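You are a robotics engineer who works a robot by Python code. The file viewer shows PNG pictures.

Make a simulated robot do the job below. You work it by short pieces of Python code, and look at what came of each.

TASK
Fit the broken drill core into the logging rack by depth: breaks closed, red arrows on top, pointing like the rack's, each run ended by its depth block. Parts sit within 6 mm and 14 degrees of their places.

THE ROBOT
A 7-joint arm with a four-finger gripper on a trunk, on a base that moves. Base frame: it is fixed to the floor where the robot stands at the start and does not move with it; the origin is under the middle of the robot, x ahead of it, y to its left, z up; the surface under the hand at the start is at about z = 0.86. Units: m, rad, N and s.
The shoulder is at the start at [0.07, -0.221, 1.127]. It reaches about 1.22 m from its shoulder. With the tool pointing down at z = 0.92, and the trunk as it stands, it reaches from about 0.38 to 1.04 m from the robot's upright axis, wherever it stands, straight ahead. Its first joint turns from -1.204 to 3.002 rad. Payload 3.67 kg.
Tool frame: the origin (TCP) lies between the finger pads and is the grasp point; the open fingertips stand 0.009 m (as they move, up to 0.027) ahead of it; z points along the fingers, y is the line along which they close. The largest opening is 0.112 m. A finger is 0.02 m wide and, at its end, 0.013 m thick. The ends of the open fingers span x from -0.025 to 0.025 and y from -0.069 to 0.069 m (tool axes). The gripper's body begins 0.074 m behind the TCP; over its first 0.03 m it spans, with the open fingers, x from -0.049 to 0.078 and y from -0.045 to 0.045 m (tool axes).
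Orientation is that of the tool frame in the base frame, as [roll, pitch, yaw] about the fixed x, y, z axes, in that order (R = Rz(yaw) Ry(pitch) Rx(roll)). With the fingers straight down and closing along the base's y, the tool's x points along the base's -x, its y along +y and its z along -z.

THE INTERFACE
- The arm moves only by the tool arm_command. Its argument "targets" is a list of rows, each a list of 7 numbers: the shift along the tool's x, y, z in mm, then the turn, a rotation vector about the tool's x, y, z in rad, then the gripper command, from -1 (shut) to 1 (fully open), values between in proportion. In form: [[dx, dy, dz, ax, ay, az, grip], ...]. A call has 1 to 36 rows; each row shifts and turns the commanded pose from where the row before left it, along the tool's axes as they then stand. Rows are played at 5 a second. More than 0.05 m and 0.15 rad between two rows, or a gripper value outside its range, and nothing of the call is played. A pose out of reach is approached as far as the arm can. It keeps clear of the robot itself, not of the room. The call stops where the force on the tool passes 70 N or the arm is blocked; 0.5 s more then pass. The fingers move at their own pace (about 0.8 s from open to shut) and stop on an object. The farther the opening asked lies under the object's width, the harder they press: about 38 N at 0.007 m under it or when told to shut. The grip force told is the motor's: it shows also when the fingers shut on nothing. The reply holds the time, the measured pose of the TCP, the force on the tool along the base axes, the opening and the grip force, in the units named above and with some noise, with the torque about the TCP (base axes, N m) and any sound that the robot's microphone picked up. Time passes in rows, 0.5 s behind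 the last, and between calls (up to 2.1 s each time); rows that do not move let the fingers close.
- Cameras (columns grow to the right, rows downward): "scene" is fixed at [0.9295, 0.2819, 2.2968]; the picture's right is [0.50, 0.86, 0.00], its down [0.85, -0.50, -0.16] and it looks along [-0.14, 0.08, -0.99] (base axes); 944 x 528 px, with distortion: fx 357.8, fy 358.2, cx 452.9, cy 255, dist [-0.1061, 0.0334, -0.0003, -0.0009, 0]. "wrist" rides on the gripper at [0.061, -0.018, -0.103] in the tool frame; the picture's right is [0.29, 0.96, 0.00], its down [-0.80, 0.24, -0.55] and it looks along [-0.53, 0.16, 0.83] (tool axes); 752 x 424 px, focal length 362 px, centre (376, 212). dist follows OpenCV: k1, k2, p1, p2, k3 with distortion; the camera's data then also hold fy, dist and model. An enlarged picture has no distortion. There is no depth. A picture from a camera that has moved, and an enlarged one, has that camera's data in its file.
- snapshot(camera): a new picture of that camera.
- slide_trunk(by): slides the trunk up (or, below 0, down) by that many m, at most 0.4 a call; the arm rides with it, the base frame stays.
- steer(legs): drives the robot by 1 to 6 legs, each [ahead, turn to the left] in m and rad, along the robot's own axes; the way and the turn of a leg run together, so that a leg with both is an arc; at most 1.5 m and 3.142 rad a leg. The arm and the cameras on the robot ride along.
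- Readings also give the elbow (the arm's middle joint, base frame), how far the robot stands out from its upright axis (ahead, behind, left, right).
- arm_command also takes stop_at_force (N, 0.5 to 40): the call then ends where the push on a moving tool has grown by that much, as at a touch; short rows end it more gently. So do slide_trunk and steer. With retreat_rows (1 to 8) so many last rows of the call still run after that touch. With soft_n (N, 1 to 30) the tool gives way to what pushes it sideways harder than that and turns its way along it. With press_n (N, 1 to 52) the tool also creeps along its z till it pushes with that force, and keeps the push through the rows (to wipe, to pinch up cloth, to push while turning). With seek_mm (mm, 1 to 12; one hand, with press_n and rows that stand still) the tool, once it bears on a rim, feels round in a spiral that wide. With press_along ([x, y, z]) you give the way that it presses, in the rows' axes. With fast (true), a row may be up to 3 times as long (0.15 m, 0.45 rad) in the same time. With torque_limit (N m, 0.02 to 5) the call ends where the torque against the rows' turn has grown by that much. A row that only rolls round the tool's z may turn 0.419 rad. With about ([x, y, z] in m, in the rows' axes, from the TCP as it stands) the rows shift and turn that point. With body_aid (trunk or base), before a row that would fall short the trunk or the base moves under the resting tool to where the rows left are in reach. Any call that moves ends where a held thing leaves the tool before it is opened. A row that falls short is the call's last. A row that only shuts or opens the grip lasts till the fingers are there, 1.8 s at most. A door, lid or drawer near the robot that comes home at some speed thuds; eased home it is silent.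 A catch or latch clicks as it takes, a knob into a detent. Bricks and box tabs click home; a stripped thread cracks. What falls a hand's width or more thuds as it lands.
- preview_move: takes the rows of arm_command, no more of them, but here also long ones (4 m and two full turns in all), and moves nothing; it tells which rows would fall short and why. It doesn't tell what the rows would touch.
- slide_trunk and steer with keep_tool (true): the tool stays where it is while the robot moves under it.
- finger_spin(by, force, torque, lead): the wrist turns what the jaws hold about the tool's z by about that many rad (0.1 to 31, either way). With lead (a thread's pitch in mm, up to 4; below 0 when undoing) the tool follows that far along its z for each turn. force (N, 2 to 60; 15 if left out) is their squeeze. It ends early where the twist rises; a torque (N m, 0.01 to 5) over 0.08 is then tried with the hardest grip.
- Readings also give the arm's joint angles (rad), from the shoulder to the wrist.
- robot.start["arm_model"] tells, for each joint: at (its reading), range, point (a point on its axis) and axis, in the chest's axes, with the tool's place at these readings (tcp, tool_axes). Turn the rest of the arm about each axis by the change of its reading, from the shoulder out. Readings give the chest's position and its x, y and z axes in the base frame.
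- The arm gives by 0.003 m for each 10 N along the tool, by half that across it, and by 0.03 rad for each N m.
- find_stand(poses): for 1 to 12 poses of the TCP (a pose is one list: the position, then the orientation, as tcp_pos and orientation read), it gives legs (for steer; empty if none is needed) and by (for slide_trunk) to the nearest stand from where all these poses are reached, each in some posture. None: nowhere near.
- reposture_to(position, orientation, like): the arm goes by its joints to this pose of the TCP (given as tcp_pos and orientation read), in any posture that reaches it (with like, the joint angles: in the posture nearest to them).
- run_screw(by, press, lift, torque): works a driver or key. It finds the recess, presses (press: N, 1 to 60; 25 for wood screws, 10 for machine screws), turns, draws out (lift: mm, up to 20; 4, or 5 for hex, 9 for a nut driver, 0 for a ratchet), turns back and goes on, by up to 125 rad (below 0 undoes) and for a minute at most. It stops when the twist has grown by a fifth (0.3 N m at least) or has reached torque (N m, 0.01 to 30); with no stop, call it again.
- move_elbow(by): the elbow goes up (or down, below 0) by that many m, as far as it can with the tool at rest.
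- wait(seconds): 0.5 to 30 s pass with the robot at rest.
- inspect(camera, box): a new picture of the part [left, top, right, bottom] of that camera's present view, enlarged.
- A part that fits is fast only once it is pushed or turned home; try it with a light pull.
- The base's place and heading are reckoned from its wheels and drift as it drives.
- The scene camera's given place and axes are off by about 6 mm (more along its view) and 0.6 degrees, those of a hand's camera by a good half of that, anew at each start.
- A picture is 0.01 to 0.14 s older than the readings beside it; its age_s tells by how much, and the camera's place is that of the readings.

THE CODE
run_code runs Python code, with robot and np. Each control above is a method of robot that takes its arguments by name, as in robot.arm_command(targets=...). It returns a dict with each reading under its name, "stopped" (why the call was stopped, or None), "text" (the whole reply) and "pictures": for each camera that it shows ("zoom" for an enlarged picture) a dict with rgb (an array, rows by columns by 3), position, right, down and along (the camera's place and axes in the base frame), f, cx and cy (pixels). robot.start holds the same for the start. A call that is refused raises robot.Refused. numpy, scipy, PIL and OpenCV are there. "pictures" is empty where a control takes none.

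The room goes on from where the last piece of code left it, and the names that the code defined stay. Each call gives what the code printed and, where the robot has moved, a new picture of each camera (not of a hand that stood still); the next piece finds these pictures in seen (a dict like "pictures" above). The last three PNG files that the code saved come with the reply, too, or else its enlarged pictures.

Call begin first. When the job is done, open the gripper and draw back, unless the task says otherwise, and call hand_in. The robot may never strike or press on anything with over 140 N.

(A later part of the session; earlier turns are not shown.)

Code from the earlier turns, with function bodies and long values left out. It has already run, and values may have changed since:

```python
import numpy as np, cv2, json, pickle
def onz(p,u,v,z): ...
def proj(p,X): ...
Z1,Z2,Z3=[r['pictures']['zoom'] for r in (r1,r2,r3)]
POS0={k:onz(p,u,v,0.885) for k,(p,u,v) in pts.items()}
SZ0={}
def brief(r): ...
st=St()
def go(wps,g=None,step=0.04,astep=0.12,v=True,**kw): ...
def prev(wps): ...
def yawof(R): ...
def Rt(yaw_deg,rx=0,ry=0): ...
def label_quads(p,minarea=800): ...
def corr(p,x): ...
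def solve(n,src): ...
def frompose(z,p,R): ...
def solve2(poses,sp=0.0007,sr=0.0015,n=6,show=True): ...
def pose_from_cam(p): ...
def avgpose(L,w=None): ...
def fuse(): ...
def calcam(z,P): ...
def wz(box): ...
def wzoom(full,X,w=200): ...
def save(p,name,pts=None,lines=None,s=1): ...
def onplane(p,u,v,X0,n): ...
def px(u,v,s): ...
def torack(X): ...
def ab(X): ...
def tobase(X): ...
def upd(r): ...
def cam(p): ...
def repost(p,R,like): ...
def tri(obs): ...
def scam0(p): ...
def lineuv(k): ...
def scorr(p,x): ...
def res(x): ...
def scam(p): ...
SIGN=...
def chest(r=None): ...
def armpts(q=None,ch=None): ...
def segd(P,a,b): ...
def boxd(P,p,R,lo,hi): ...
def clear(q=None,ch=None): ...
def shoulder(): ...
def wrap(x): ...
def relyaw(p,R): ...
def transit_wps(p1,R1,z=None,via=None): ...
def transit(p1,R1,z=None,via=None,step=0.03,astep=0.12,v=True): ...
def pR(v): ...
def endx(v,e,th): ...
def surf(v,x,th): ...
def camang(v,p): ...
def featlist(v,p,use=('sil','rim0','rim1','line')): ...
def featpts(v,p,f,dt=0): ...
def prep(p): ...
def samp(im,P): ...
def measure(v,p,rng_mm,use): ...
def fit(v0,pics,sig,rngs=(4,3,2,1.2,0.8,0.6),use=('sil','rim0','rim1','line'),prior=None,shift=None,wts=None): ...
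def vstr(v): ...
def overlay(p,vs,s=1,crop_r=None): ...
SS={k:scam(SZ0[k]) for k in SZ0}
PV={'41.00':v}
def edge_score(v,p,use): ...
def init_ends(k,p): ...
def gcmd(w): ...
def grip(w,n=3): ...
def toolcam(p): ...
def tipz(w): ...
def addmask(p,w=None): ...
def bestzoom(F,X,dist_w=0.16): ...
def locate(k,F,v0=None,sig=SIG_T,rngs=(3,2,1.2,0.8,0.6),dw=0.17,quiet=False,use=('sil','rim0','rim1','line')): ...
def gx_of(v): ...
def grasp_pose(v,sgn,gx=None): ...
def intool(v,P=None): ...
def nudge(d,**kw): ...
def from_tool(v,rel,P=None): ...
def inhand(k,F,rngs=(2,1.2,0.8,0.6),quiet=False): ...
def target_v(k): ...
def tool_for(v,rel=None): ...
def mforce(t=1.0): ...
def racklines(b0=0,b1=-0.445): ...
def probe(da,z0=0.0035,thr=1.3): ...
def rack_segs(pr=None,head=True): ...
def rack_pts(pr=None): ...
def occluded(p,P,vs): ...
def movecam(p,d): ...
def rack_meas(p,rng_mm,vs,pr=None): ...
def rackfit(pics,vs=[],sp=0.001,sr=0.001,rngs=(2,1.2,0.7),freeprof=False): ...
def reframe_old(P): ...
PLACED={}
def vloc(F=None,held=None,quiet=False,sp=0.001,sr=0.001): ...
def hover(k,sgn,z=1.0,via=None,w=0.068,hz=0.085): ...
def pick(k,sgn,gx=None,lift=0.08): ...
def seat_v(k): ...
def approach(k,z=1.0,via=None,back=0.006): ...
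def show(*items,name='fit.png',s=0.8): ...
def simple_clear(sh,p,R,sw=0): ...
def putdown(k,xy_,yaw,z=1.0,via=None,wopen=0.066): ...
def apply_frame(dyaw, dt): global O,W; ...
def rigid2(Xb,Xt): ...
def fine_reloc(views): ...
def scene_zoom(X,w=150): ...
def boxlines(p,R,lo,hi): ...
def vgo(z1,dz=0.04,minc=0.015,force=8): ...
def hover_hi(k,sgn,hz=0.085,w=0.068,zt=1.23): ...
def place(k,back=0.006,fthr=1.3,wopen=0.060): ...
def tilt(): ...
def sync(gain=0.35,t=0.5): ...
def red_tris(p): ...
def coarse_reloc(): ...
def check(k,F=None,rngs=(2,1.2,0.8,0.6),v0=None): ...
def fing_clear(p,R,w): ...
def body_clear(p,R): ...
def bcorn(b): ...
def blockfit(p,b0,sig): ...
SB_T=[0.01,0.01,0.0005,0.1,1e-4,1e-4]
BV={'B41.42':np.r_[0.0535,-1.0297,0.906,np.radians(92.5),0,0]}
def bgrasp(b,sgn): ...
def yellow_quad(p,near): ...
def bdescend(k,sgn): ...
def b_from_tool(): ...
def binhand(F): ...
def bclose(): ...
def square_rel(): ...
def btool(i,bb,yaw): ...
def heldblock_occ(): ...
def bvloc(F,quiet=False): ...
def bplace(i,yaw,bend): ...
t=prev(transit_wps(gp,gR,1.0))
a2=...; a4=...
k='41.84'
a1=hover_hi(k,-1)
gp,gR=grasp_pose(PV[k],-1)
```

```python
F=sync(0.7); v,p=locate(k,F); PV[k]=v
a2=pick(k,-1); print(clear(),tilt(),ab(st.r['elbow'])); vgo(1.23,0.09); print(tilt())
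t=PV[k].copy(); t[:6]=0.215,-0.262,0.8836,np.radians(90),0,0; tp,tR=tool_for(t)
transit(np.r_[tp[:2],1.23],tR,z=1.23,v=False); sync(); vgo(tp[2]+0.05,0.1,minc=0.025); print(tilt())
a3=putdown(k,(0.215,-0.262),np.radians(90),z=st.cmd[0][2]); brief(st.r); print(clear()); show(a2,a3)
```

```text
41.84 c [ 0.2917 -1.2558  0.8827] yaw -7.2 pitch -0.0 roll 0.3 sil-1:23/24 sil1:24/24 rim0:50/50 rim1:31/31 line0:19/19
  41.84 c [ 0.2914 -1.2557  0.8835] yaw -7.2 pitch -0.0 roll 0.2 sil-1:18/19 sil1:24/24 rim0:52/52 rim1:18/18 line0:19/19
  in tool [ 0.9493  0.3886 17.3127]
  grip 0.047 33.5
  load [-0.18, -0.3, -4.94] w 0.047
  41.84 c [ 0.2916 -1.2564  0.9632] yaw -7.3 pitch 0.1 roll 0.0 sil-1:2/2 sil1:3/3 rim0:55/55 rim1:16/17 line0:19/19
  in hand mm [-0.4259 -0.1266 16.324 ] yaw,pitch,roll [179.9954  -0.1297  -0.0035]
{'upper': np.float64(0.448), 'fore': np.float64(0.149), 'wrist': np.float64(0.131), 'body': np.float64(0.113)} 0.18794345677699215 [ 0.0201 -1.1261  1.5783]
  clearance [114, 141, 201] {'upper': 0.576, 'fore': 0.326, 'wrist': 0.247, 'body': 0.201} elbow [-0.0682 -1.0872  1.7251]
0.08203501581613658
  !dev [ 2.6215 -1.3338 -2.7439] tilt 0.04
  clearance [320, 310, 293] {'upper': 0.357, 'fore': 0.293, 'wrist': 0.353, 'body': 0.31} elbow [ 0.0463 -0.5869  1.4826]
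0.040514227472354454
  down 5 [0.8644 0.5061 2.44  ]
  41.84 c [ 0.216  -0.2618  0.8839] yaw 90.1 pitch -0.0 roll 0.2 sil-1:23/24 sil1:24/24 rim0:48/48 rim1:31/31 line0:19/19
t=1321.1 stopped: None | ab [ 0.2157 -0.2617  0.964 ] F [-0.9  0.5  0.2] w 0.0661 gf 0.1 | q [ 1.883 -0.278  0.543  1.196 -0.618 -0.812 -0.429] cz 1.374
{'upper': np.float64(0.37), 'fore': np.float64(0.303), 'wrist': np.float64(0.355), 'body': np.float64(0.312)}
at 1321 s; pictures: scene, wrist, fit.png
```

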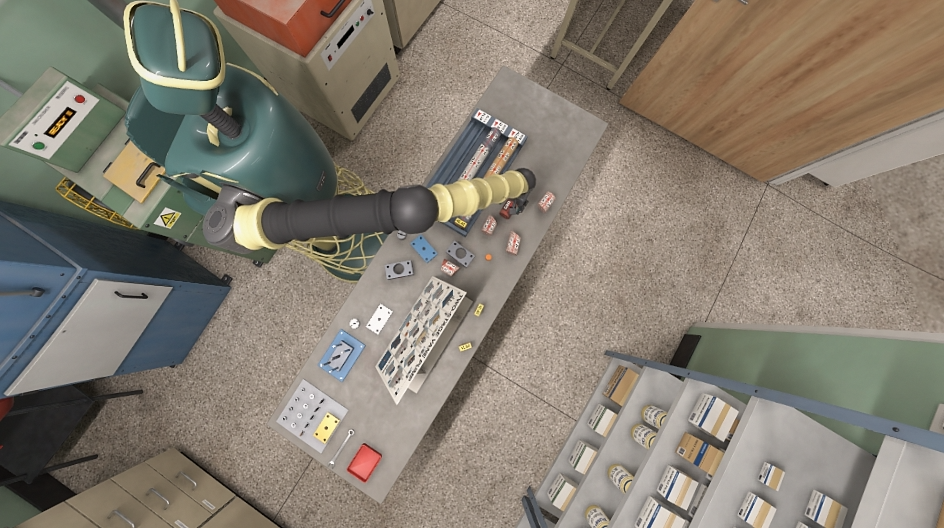

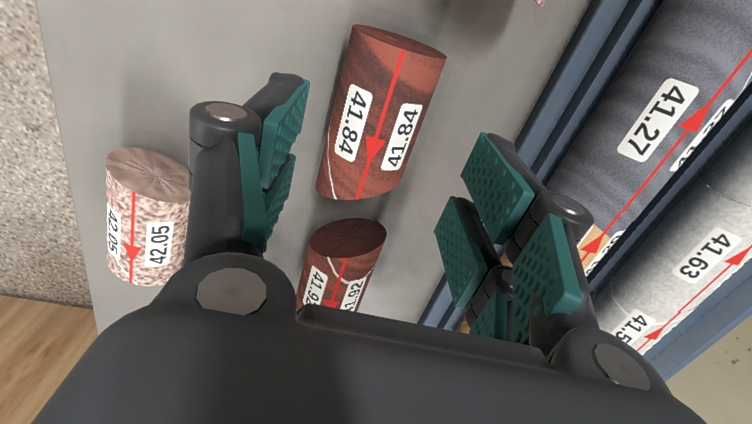

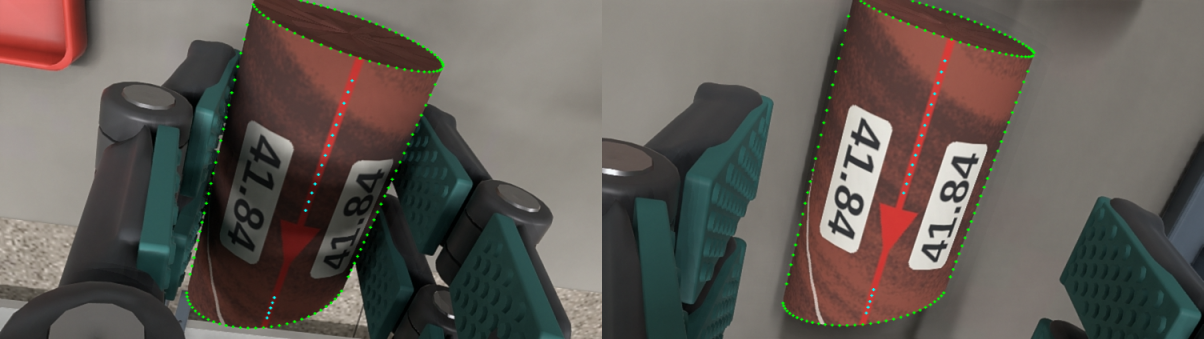

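```python
for kk,y0 in (('B41.84',51),('B42.26',-88)):
    BV[kk]=blockfit(SS[kk],np.r_[onz(SS[kk],*proj(SZ0[kk],POS0[kk]),0.906),np.radians(y0),0,0],[0.01,0.01,0.0001,0.3,1e-4,1e-4])
    for sg in (1,-1):
        gp,gR=bgrasp(BV[kk],sg); print(kk,sg,'yaw',round(np.degrees(yawof(gR))),'fing',round(min(fing_clear(gp+[0,0,h],gR,0.064) for h in np.arange(0,0.3,0.01))*1000),'body',round(min(body_clear(gp+[0,0,h],gR) for h in np.arange(0,0.3,0.01))*1000),'rel',round(np.degrees(relyaw(gp,gR))))
def elbow_up(by=0.2):
    r=upd(robot.move_elbow(by=by)); sync(t=1.0); sync(); print('  elbow',ab(r['elbow']),'tilt %.2f'%tilt(),np.array(r['joint angles']))
k='B41.84'; grip(0.064); gp,gR=bgrasp(BV[k],-1)
transit(np.r_[gp[:2],1.23],gR,z=1.23,v=False); sync(); print(ab(st.r['elbow']),tilt(),st.r['joint angles']); elbow_up(0.3)
go([(np.r_[gp[:2],1.23],gR)],step=0.01,v=False); vgo(gp[2]+0.06,0.035,minc=0.022)
F=sync(); p=bestzoom(F,BV[k][:3],0.14); b=blockfit(p,BV[k],SB_T); BV[k]=b; save(p,'fit.png',pts=bcorn(b));
```

```text
block top [ 0.3518 -0.8288  0.906 ] yaw 50.4 pitch 0.0 roll -0.0 rms px 0.84
B41.84 1 yaw 140 fing 50 body 11 rel -42
B41.84 -1 yaw -40 fing 50 body 39 rel 138
  block top [ 0.323  -0.6808  0.906 ] yaw -88.1 pitch 0.0 roll 0.0 rms px 0.93
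B42.26 1 yaw 2 fing 49 body 26 rel 168
B42.26 -1 yaw -178 fing 49 body 0 rel -12
[-0.003  -1.1027  1.6384] 0.046193324226124245 [2.347, 0.716, 0.518, 1.637, -0.979, -1.124, -1.714]
  elbow [-0.023  -0.8717  1.7536] tilt 0.02 [ 2.468  0.178 -0.113  1.639 -0.084 -0.812 -2.335]
  clearance [136, 107, 77, 51, 34, 33, 34, 33] {'upper': 0.439, 'fore': 0.081, 'wrist': 0.055, 'body': 0.033} elbow [ 0.0881 -0.8552  1.5989]
  !dev [-0.0323 -2.8021 -4.513 ] tilt 0.03
  block top [ 0.3518 -0.8284  0.9058] yaw 50.8 pitch -0.0 roll 0.0 rms px 0.33
at 1350 s; pictures: scene, wrist, fit.png
```

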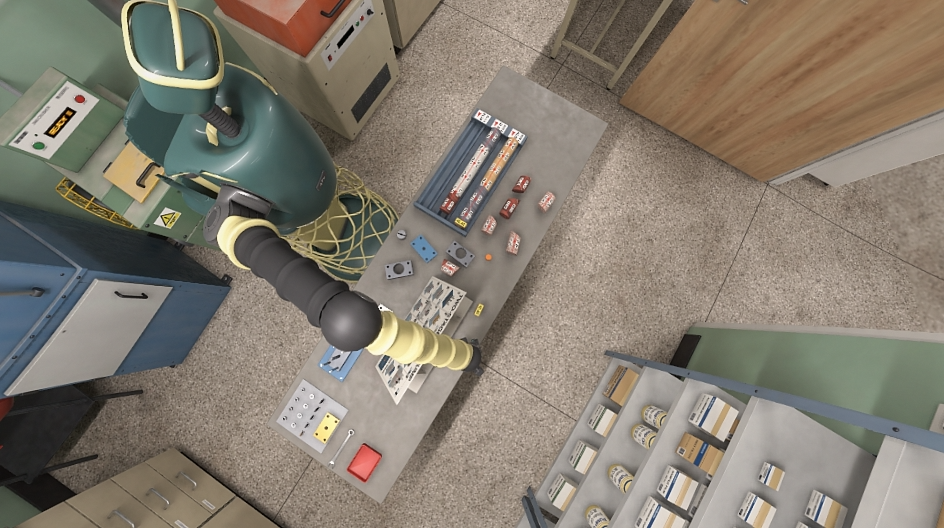

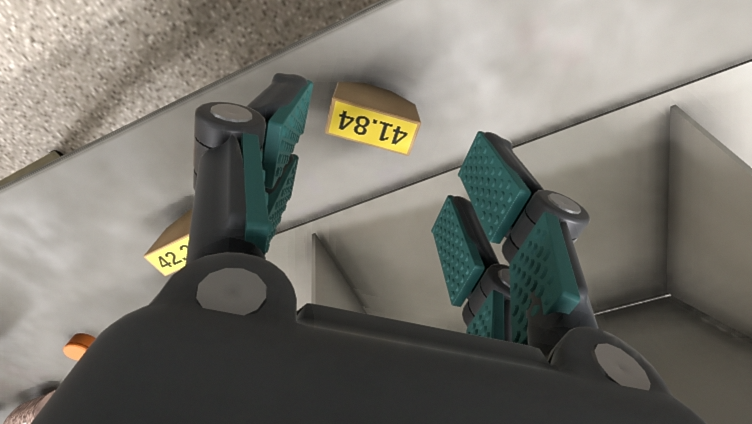

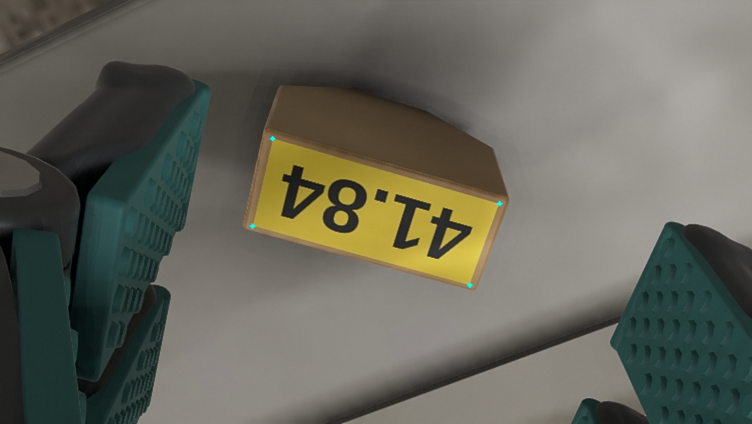

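```python
gp,gR=bgrasp(BV[k],-1); go([(gp+[0,0,0.045],gR)],step=0.004,v=False); sync(0.6); print(clear())
b,p1=bdescend(k,-1); rel0=st.rel; b,p2=bclose(); rel1=st.rel; vgo(1.23,0.07,minc=0.02)
st.rel=(np.r_[(rel0[0][0]+rel1[0][0])/2,0,(rel0[0][2]+rel1[0][2])/2],rel1[1]); square_rel(); rel=st.rel
bend=PLACED['41.78'][1]-0.0298; print('core end',bend)
tp,tR=btool(1,(bend-0.4447)/2,0.0); print(tp,np.degrees(yawof(tR)))
transit(tp+[0,0,0.06],tR,z=1.23,v=False); F=sync(); binhand(F); print('kept',rel[0]*1000); st.rel=rel
P=bvloc(F); Fc=calcam(F,P); print('vis',(P[0]-tp)*1000)
save(Fc,'fit.png',lines=racklines(-0.40,-0.4447)+[[[-0.125,-0.4447,0.8977],[0.125,-0.4447,0.8977]],surf(PLACED['41.78'],endx(PLACED['41.78'],1,np.linspace(-1.5,1.5,20)),np.linspace(-1.5,1.5,20))],s=1.3);
```

```text
{'upper': np.float64(0.431), 'fore': np.float64(0.077), 'wrist': np.float64(0.057), 'body': np.float64(0.035)}
  block top [ 0.3517 -0.8282  0.9055] yaw 51.0 pitch 0.0 roll 0.0 rms px 0.48
  in tool [ 0.1045  0.9402 13.629 ] {'upper': np.float64(0.392), 'fore': np.float64(0.057), 'wrist': np.float64(0.058), 'body': np.float64(0.057)}
  block top [ 0.3507 -0.8283  0.9059] yaw 51.1 pitch 0.0 roll 0.0 rms px 0.39
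  in tool [-0.0578 -0.2137 14.2052]
  grip 0.0471 21.9
  w 0.0471 22.0
  block top [ 0.3508 -0.8281  0.9606] yaw 51.0 pitch 0.2 roll 0.7 rms px 0.63
  in hand [-0.3874  0.1169 14.002 ]
  clearance [36, 52, 107, 168] {'upper': 0.567, 'fore': 0.296, 'wrist': 0.208, 'body': 0.168} elbow [-0.0196 -0.8711  1.7535]
core end -0.4177140095879858
[ 0.     -0.4314  0.9319] -89.99811026583036
  block top [ 0.0009 -0.4302  0.9776] yaw 0.2 pitch -0.2 roll 0.1 rms px 0.44
  in hand [-0.3849  0.1176 13.9647]
kept [-0.2226  0.     14.1036]
  vloc shift mm [ 0.9069 -0.0766 -0.6899] rot mrad [ 0.1061 -0.3974  0.4541] [(89, 93)]
vis [ 1.9281  0.8126 59.0184]
at 1382 s; pictures: scene, wrist, fit.png
```

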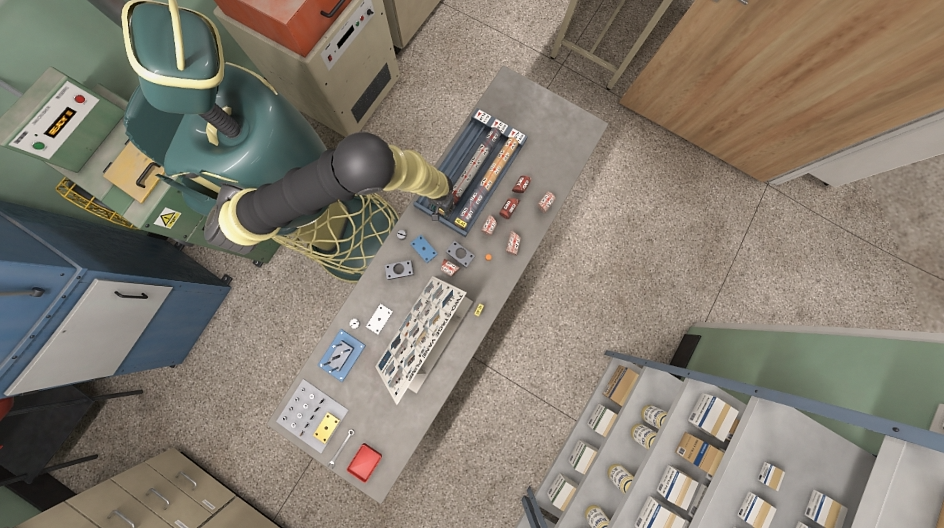

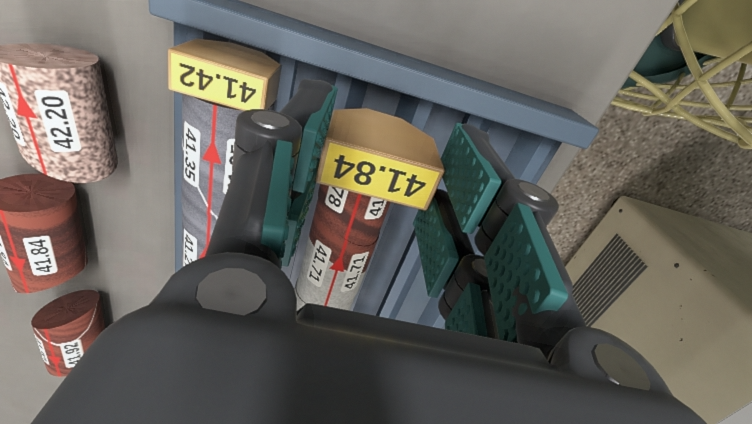

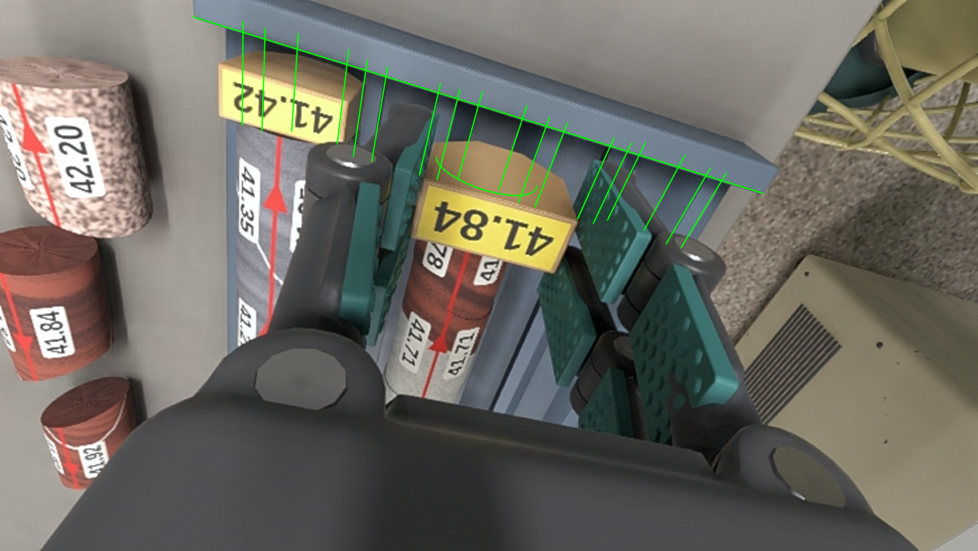

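```python
b,p=bplace(1,0.0,bend); BV[k]=b; save(p,'fit.png',pts=bcorn(b));
```

```text
vis [-0.957  -0.4958 28.5692]
  vis [ 1.459  -0.1304  4.7295]
  touch 4 [[0.1, 0.1, 0.6], [0.1, 0.2, 0.2], [0.1, -2.1, 0.5]] vis [-0.6538  0.037   1.1383]
  down [[0.0, -0.4, 0.3], [0.3, 0.1, 0.3], [0.3, 0.1, 0.7], [-0.0, 0.2, 0.3], [-0.4, -0.1, 3.7]]
  block top [ 0.0004 -0.4281  0.9181] yaw -0.2 pitch -0.1 roll 0.5 rms px 0.26
  BLOCK off mm [0.4127 1.8688 0.335 ]
at 1408 s; pictures: scene, wrist, fit.png
```

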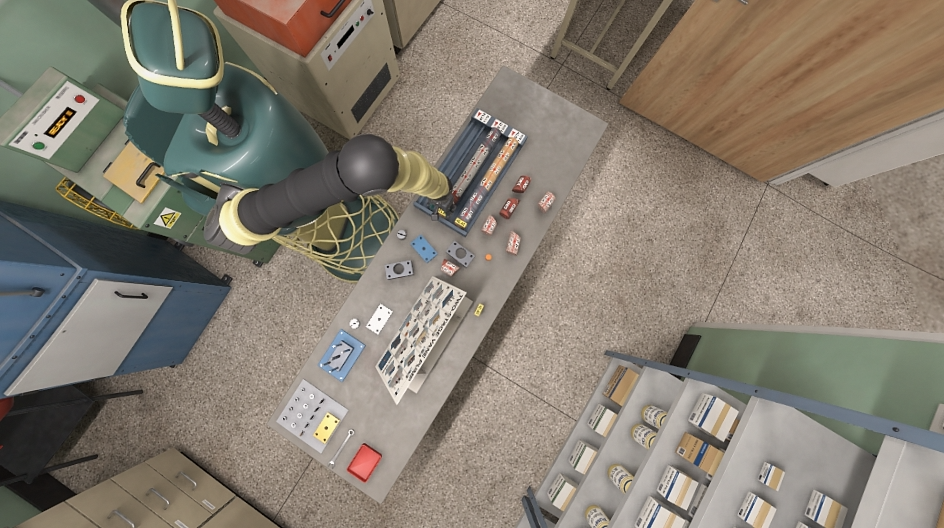

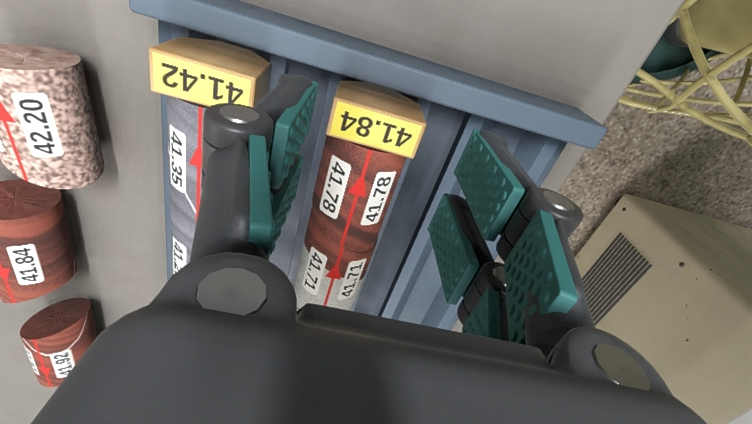

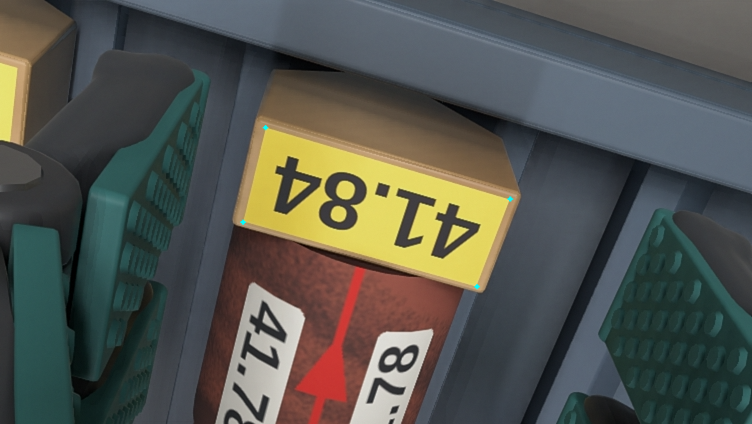

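```python
k='B42.26'; grip(0.064); gp,gR=bgrasp(BV[k],+1)
transit(np.r_[gp[:2],1.23],gR,z=1.23,v=False); sync(); print(ab(st.r['elbow']),tilt(),st.r['joint angles']); elbow_up(0.3)
go([(np.r_[gp[:2],1.23],gR)],step=0.01,v=False); sync(); go([(np.r_[gp[:2]+[0.01,0],1.18],gR)],step=0.01,v=False); sync(); vgo(gp[2]+0.06,0.03,minc=0.018)
F=sync(); p=bestzoom(F,BV[k][:3],0.14); b=blockfit(p,BV[k],SB_T); BV[k]=b; save(p,'fit.png',pts=bcorn(b)); brief(st.r)
```

```text
[ 0.044  -1.0341  1.6167] 0.034851657781196574 [2.208, 0.607, 0.766, 1.653, -1.054, -1.178, -2.194]
  elbow [-0.0224 -0.8205  1.7532] tilt 0.02 [ 2.454  0.103  0.103  1.653 -0.199 -0.817 -2.77 ]
  clearance [92, 66, 44, 35, 36, 34, 34] {'upper': 0.433, 'fore': 0.066, 'wrist': 0.037, 'body': 0.034} elbow [ 0.0861 -0.799   1.5936]
  block top [ 0.323  -0.6811  0.9063] yaw -85.5 pitch 0.0 roll -0.0 rms px 0.25
t=1435.4 stopped: None | ab [ 0.3316 -0.6803  0.9779] F [ 0.2 -1.4  0.6] w 0.0643 gf 0.0 | q [ 2.079  0.12   0.131  1.574 -0.349 -0.532 -2.66 ] cz 1.376
at 1435 s; pictures: scene, wrist, fit.png
```

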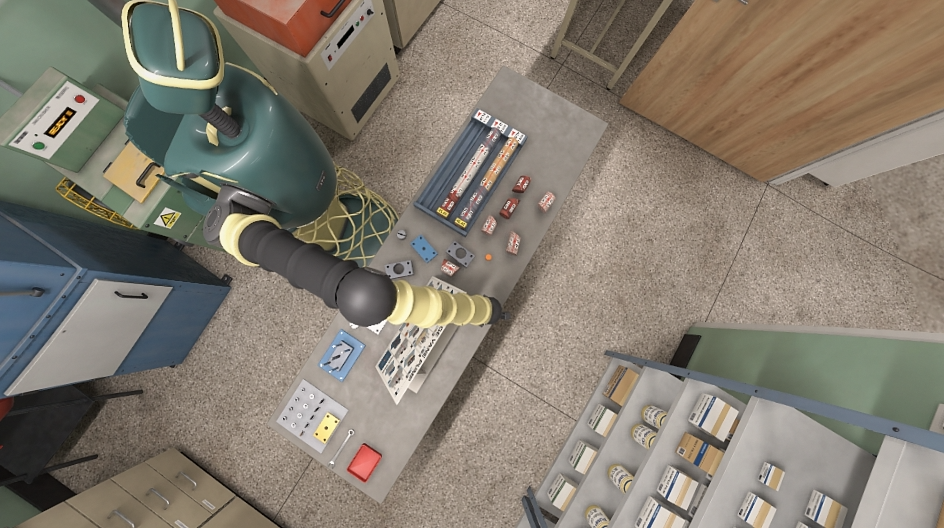

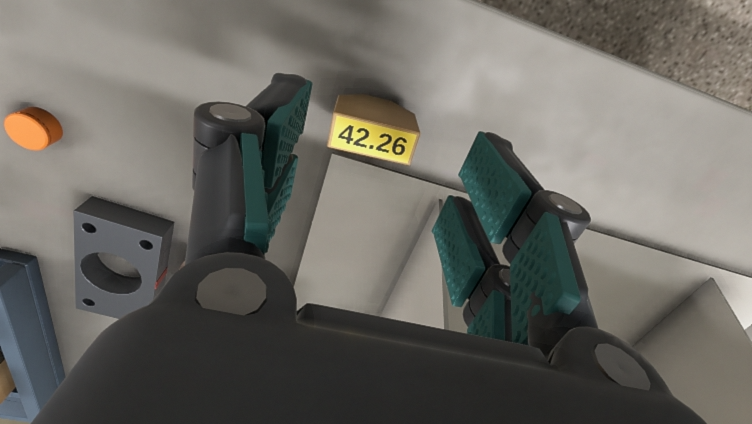

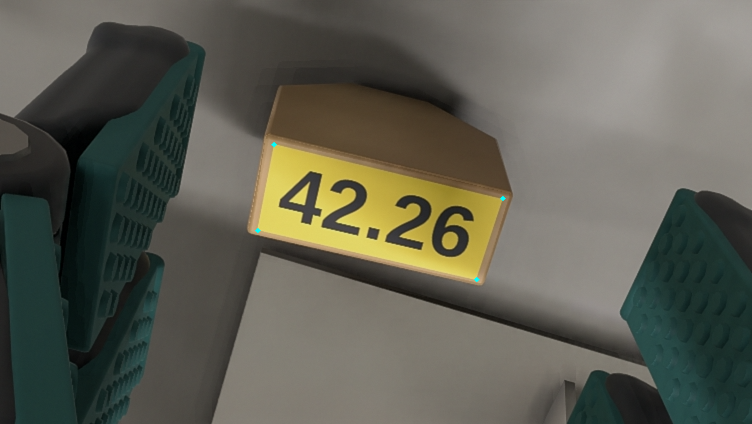

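```python
gp,gR=bgrasp(BV[k],+1); go([(gp+[0,0,0.045],gR)],step=0.003,stop_at_force=4,v=False); sync(0.6); print(clear())
assert min(clear().values())>0.018
b,p1=bdescend(k,+1); rel0=st.rel; b,p2=bclose(); rel1=st.rel
st.rel=(np.r_[(rel0[0][0]+rel1[0][0])/2,0,(rel0[0][2]+rel1[0][2])/2],rel1[1]); square_rel()
p,R=st.cmd; r=go([(p+[0.01,0.02,0],R),(np.r_[0.325,-0.54,p[2]],R)],step=0.005,stop_at_force=6,v=False); print(r['stopped'],clear()); sync()
p,R=st.cmd; r=go([(np.r_[p[:2],0.9062+st.rel[0][2]+0.003],R)],step=0.004,stop_at_force=3,v=False); print(r['stopped']); f0=mforce(1.5)
for n in range(14):
    nudge([0,0,-0.0005],v=False); f=mforce(0.5)-f0
    if f[2]>1.2: break
print(n,f); sync(0); b0=b_from_tool(); grip(0.050,3); grip(0.062,2); nudge([0,0,0.02],step=0.004,v=False); nudge([0,0,0.04],step=0.015,v=False)
F=sync(); b0[2]=0.9062; b0[4:]=0; p=bestzoom(F,b0[:3],0.14); b=blockfit(p,b0,SB_T); BV[k]=b; save(p,'fit.png',pts=bcorn(b));
```

```text
{'upper': np.float64(0.427), 'fore': np.float64(0.051), 'wrist': np.float64(0.029), 'body': np.float64(0.027)}
  block top [ 0.3225 -0.6801  0.9055] yaw -85.5 pitch -0.0 roll 0.0 rms px 0.51
  in tool [-0.0396 -1.059  13.626 ] {'upper': np.float64(0.392), 'fore': np.float64(0.03), 'wrist': np.float64(0.028), 'body': np.float64(0.049)}
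  block top [ 0.3225 -0.6804  0.906 ] yaw -85.6 pitch -0.0 roll 0.0 rms px 0.53
  in tool [ 0.2979 -0.0004 13.3291]
  grip 0.0471 22.1
  w 0.0471 22.6
  block top [ 0.3225 -0.6794  0.9614] yaw -85.4 pitch -0.4 roll 0.1 rms px 0.30
  in hand [ 0.1406  0.1127 13.664 ]
None {'upper': np.float64(0.416), 'fore': np.float64(0.116), 'wrist': np.float64(0.099), 'body': np.float64(0.077)}
None
6 [ 0.0429 -0.0903  1.71  ]
  block top [ 0.3256 -0.5402  0.9063] yaw -85.4 pitch -0.0 roll -0.0 rms px 0.57
at 1472 s; pictures: scene, wrist, fit.png
```

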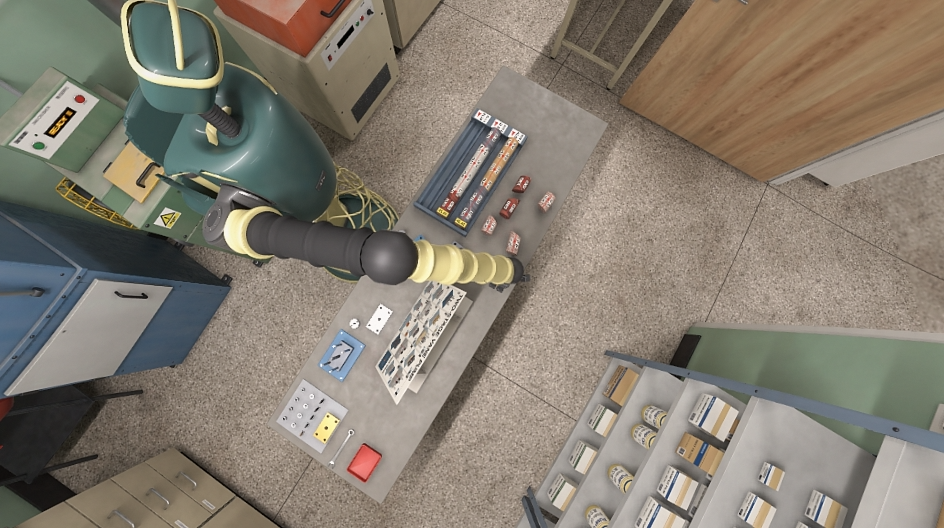

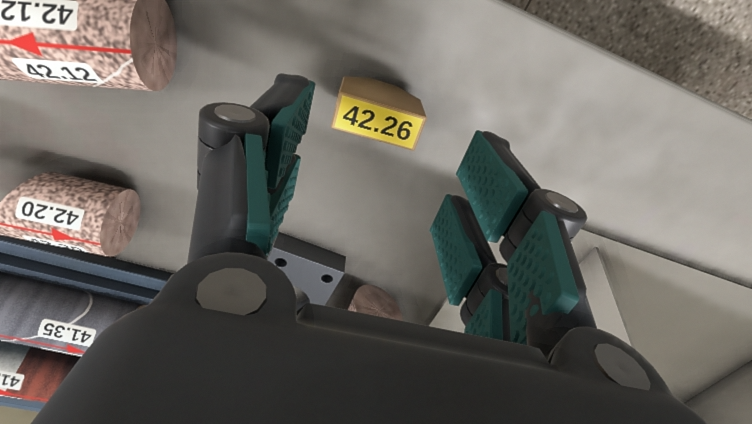

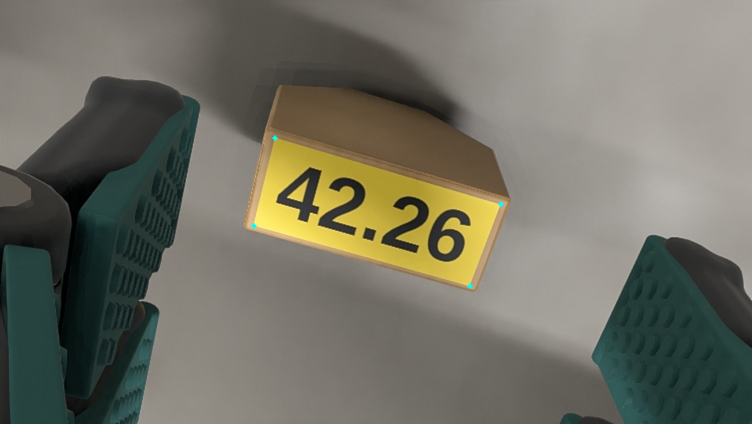

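```python
transit([0.1,-0.42,1.23],Rt(-130),z=1.23,v=False); sync(); elbow_up(0.2)
r=upd(robot.steer(legs=[[0,float(np.radians(30))]])); brief(r); st.cmd=None; sync(t=2); print(shoulder(),np.degrees(yawof(chest()[1])),tilt())
grip(0.112); transit([0.04,-0.06,1.08],Rt(-95),v=False); coarse_reloc()
fine_reloc([([0.0,-0.05,1.02],Rt(-100)),([0.0,-0.42,1.02],Rt(-120)),([-0.02,-0.38,1.02],Rt(120)),([0.0,-0.01,1.03],Rt(130))])
brief(st.r)
```

```text
elbow [-0.1385 -0.6594  1.791 ] tilt 0.01 [ 2.604 -0.232  0.445  1.852 -0.068 -0.712 -0.077]
t=1483.3 stopped: None | ab [-0.1128 -0.1422  1.2288] F [ 0.6 -0.1 -0.5] w 0.0621 gf 0.0 | q [ 2.604 -0.234  0.445  1.852 -0.068 -0.712 -0.077] cz 1.377
[-0.299  -0.7702  1.3769] 45.29184435238294 0.012811725541686865
coarse 3 -1.0060722601749363 [11.783 -8.862  0.   ]
  vloc shift mm [-1.4609  0.7755 -0.0517] rot mrad [ 0.0092 -0.3795  1.1748] [(297, 320)]
  vloc shift mm [ 0.4774 -0.3472 -0.0363] rot mrad [ 0.4516 -0.5749 -0.0673] [(329, 369)]
  vloc shift mm [-0.6503 -0.0596 -0.0201] rot mrad [-0.3629 -0.6248  1.6141] [(190, 194)]
  vloc shift mm [-0.4098  0.3269  0.3941] rot mrad [-0.0922 -0.3672  0.728 ] [(288, 300)]
fine 0.13221368733802677 [-1.005   0.1843  0.    ] resid [[0.57, -0.59, 0.05], [-0.52, 0.53, 0.04], [0.52, 0.2, 0.02], [-0.57, -0.14, -0.39]]
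t=1506.8 stopped: None | ab [-0.0009 -0.0094  1.0292] F [-0.1  0.  -0.7] w 0.112 gf 0.0 | q [ 2.046 -0.223  0.403  1.33  -0.38  -0.757  2.314] cz 1.378
at 1507 s; pictures: scene, wrist, 1807_zoom.png
```

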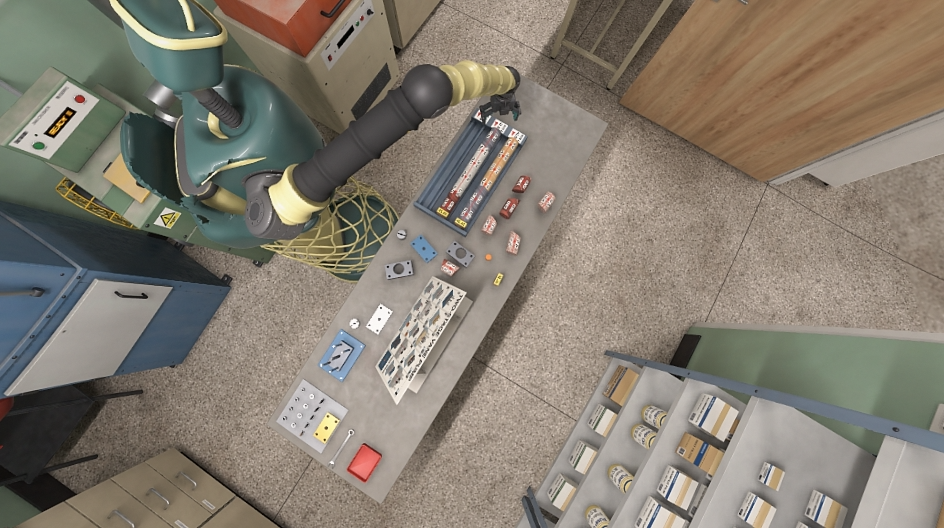

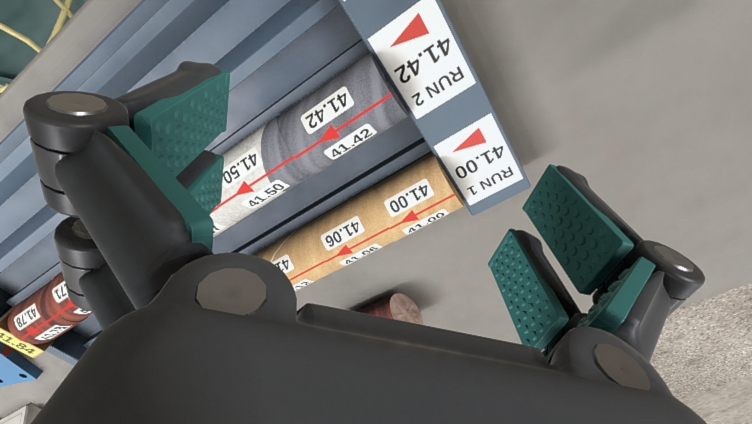

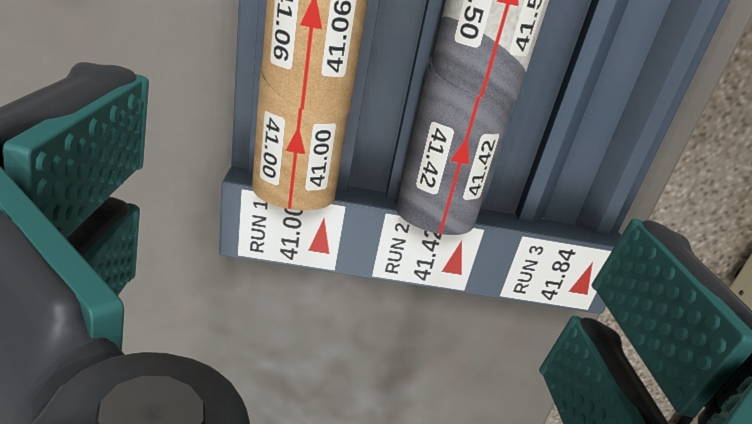

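```python
k='41.84'
a1=hover(k,+1); t=prev(transit_wps(target_v(k)[:3]+[0,0,0.017],Rt(-90),1.0)); print(t)
if t.startswith('every'):
    a2=pick(k,+1); a3=approach(k); a4=place(k); brief(st.r); show(a2,a4)
```

```text
41.84 c [ 0.2159 -0.2619  0.8841] yaw 90.2 pitch 0.0 roll 0.2 sil-1:24/24 sil1:24/24 rim0:28/28 rim1:52/53 line0:19/19
  moved from scene estimate [-0.1438 -0.0135  0.2019]
every row is in reach
  41.84 c [ 0.2159 -0.2623  0.8832] yaw 90.2 pitch 0.0 roll 0.2 sil-1:23/24 sil1:20/20 rim0:19/19 rim1:53/57 line0:19/19
  in tool [-0.1854 -0.3494 17.7541]
  grip 0.0475 33.7
  load [-0.23, -0.1, -5.21] w 0.0475
  41.84 c [ 0.2166 -0.263   0.9628] yaw 90.2 pitch 0.1 roll 0.2 sil-1:7/7 rim0:18/18 rim1:51/54 line0:19/19
  in hand mm [ 0.2535  0.1292 18.0865] yaw,pitch,roll [ 0.1806 -0.0207  0.1756]
  in hand mm [ 0.2866  0.1218 18.0943] yaw,pitch,roll [0.0958 0.0132 0.2306]
  vloc shift mm [-0.166  -0.2891  0.2808] rot mrad [-0.2172  0.1246  0.0513] [(58, 60)]
  vis [-0.455  -7.0534  3.1927] f0 [ 0.2283  0.0009 -4.96  ]
  touch after 3 steps [[-0.4, -0.1, -0.3], [-0.4, 0.2, 0.3], [0.1, -1.5, 0.2]] vis [0.311  0.4069 1.6857]
  down [[0.1, 0.1, -0.4], [-0.0, 0.1, 0.2], [-0.5, 0.0, 0.2], [-0.1, -0.0, -0.3], [-0.4, -0.6, 1.6], [0.3, -0.7, 2.9]]
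  PLACED 41.84 off mm [-0.5994 -0.2272 -0.4653] deg [0.1028 0.1579 0.0697] sil-1:23/24 sil1:24/24 rim0:30/31 rim1:30/31 line0:19/19
t=1550.3 stopped: None | ab [-0.0851 -0.0398  0.968 ] F [-0.3  0.3 -0.3] w 0.0599 gf 0.1 | q [ 1.869 -0.031  0.764  1.485 -1.07  -0.836  0.393] cz 1.370
at 1550 s; pictures: scene, wrist, fit.png
```

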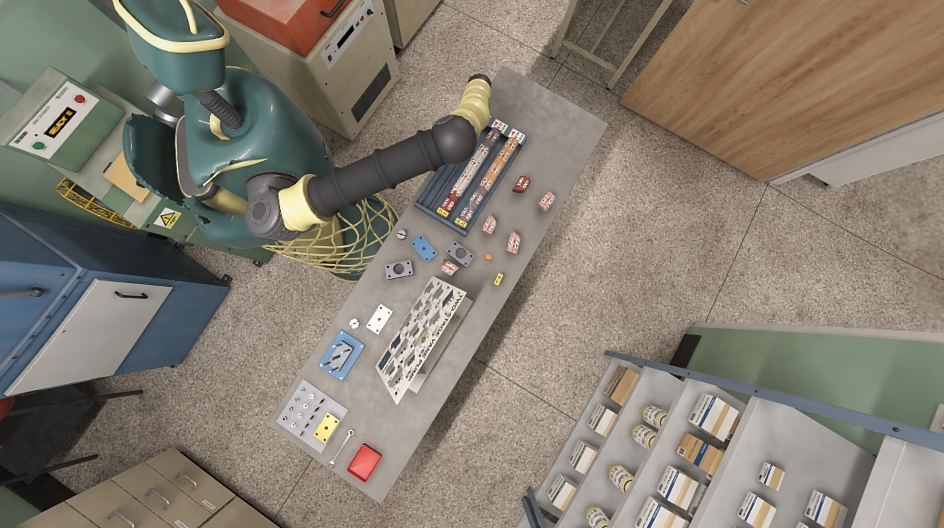

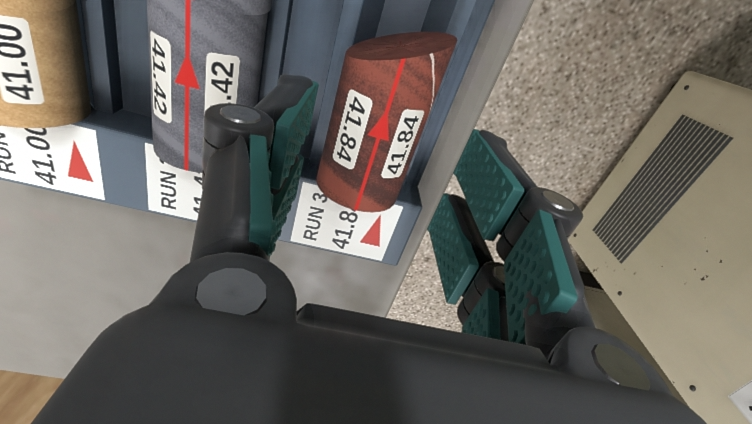

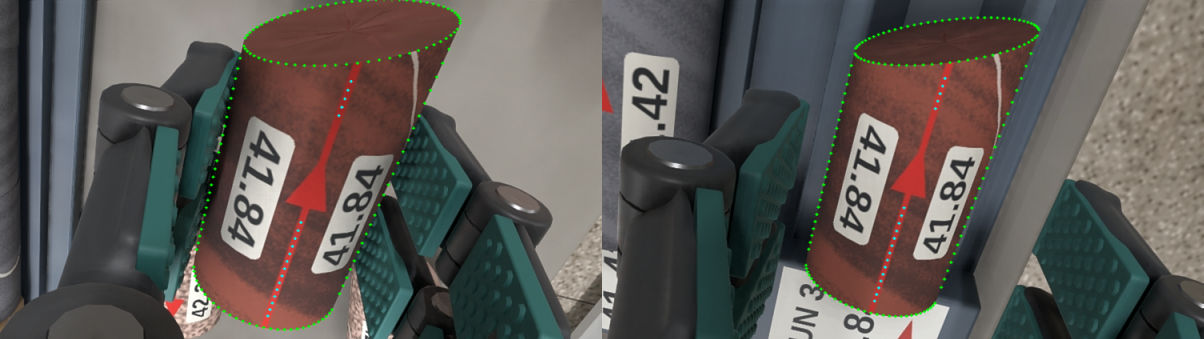

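```python
k='41.92'
a1=hover(k,+1); a2=pick(k,+1); a3=approach(k); a4=place(k); brief(st.r)
k='41.99'
gp,gR=grasp_pose(PV[k],-1); grip(0.09)
transit(gp+[0.0,0.025,0.12],gR,z=1.05,v=False); F=sync(); print(clear()); v,p=locate(k,F,dw=0.26); PV[k]=v; G1=p; G1F=F
show(a4,(v,p),s=1)
```

```text
41.92 c [ 0.2106 -0.1451  0.8818] yaw 89.9 pitch 0.0 roll 0.3 sil-1:24/24 sil1:24/24 rim0:32/32 rim1:34/69 line0:19/19
  moved from scene estimate [ 0.1953  2.0535 -1.6037]
  41.92 c [ 0.2108 -0.1463  0.8831] yaw 90.0 pitch 0.0 roll 0.3 sil-1:22/24 sil1:16/16 rim0:16/16 rim1:45/68 line0:19/19
  in tool [-5.3925  0.396  15.7685]
  grip 0.0474 30.3
  load [-0.02, -0.19, -4.32] w 0.0474
  41.92 c [ 0.2123 -0.1458  0.9626] yaw 89.9 pitch 0.1 roll -0.2 sil-1:1/1 rim0:17/17 rim1:42/61 line0:19/19
  in hand mm [-4.1607  0.3328 16.2079] yaw,pitch,roll [ 0.1129 -0.0178 -0.1156]
  in hand mm [-4.136   0.2901 16.0894] yaw,pitch,roll [ 0.0062  0.0048 -0.0666]
  vloc shift mm [0.4392 0.1483 0.0072] rot mrad [-0.1492 -0.074   0.2095] [(86, 89)]
  vis [ 0.4941 -5.7687  4.9893] f0 [-0.1206  0.134  -4.4   ]
  touch after 7 steps [[-0.1, -0.1, -0.1], [0.0, -0.1, 0.2], [0.2, -1.6, -0.2]] vis [-0.6255  1.1668  0.6289]
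  down [[0.9, -1.5, 0.1], [0.4, -0.4, -0.2], [-0.2, -0.6, 0.8], [-0.6, -0.8, 2.0], [-0.6, -1.2, 4.7]]
  PLACED 41.92 off mm [ 0.1837 -0.0415 -0.521 ] deg [0.156  0.468  0.3071] sil-1:24/24 sil1:24/24 rim0:25/30 rim1:30/31 line0:19/19
t=1601.2 stopped: None | ab [-0.0841 -0.1168  0.9663] F [-0.6  0.5  0.2] w 0.0598 gf 0.1 | q [ 1.944  0.03   0.7    1.698 -1.152 -0.73   0.508] cz 1.372
{'upper': np.float64(0.476), 'fore': np.float64(0.133), 'wrist': np.float64(0.087), 'body': np.float64(0.045)}
  41.99 c [ 0.1405 -0.6026  0.8833] yaw 1.4 pitch 0.0 roll 0.2 sil-1:23/24 sil1:24/24 rim0:21/32 rim1:29/32 line0:19/19
at 1610 s; pictures: scene, wrist, fit.png
```

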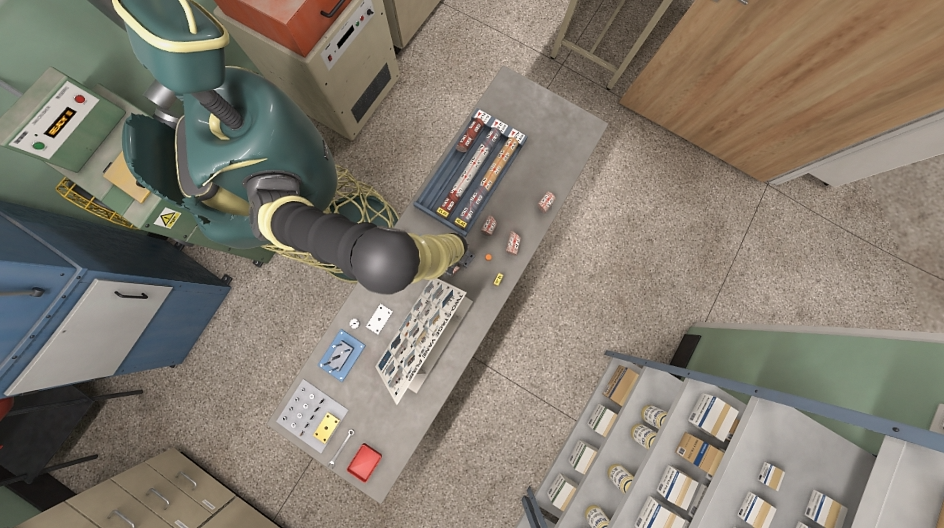

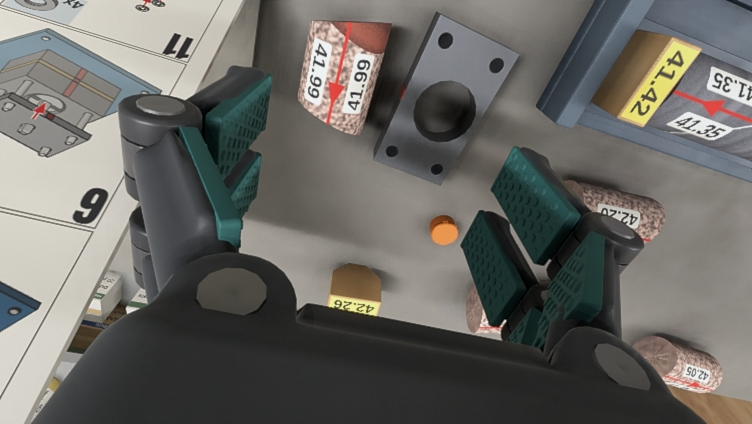

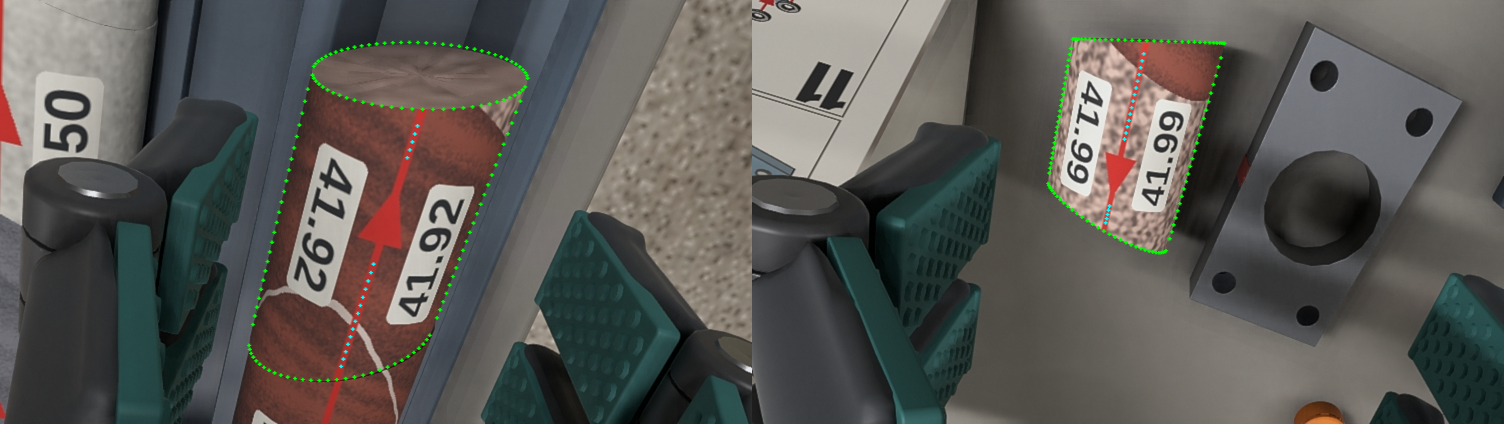

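```python
Zs=scam(Z2)
PL=np.array([tri([(G1,a),(Zs,b)]) for a,b in [((562,28),(458,200)),((710,102),(489,163)),((564,346),(554,214)),((448,300),(525,252))]]); print(PL)
print('bottom',onz(G1,553,21,0.86),onz(G1,438,298,0.86))
for zt in (0.875,0.88,0.885): print(zt,onz(G1,562,28,zt),onz(G1,448,300,zt))
nS=np.cross(SIGN[1]-SIGN[0],[0,1,0])
for uv in [(243,0),(205,70),(128,232),(62,368)]: print('edge',onplane(G1F,*uv,SIGN[0],nS))
print('base',onz(G1F,258,2,0.862),onz(G1F,252,62,0.862))
print(vstr(PV[k]),gx_of(PV[k]))
Lz=wz([120,0,330,118]); 
save(Lz,'fit.png',lines=[SIGN[0]+np.linspace(0,1,30)[:,None]*(SIGN[1]-SIGN[0])],s=1.4);
```

```text
[[ 0.0908 -0.5528  0.8828]
 [ 0.097  -0.4892  0.8652]
 [ 0.2008 -0.5042  0.8789]
 [ 0.1948 -0.5609  0.8804]]
bottom [ 0.0909 -0.5533  0.86  ] [ 0.2044 -0.5596  0.86  ]
0.875 [ 0.0913 -0.5521  0.875 ] [ 0.1972 -0.5576  0.875 ]
0.88 [ 0.0912 -0.553   0.88  ] [ 0.1949 -0.5584  0.88  ]
0.885 [ 0.091  -0.5539  0.885 ] [ 0.1927 -0.5592  0.885 ]
edge [ 0.1169 -0.663   0.8976]
edge [ 0.1446 -0.6636  0.9462]
edge [ 0.1872 -0.6611  1.0208]
edge [ 0.2105 -0.6601  1.0617]
base [ 0.1205 -0.6637  0.862 ] [ 0.1581 -0.6629  0.862 ]
c [ 0.1405 -0.6026  0.8833] yaw 1.4 pitch 0.0 roll 0.2 L 59.6 m0 (-0.27 -0.11) m1 (0.28 -0.10) r 23.80 0.005507007787916775
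at 1610 s; pictures: fit.png
```

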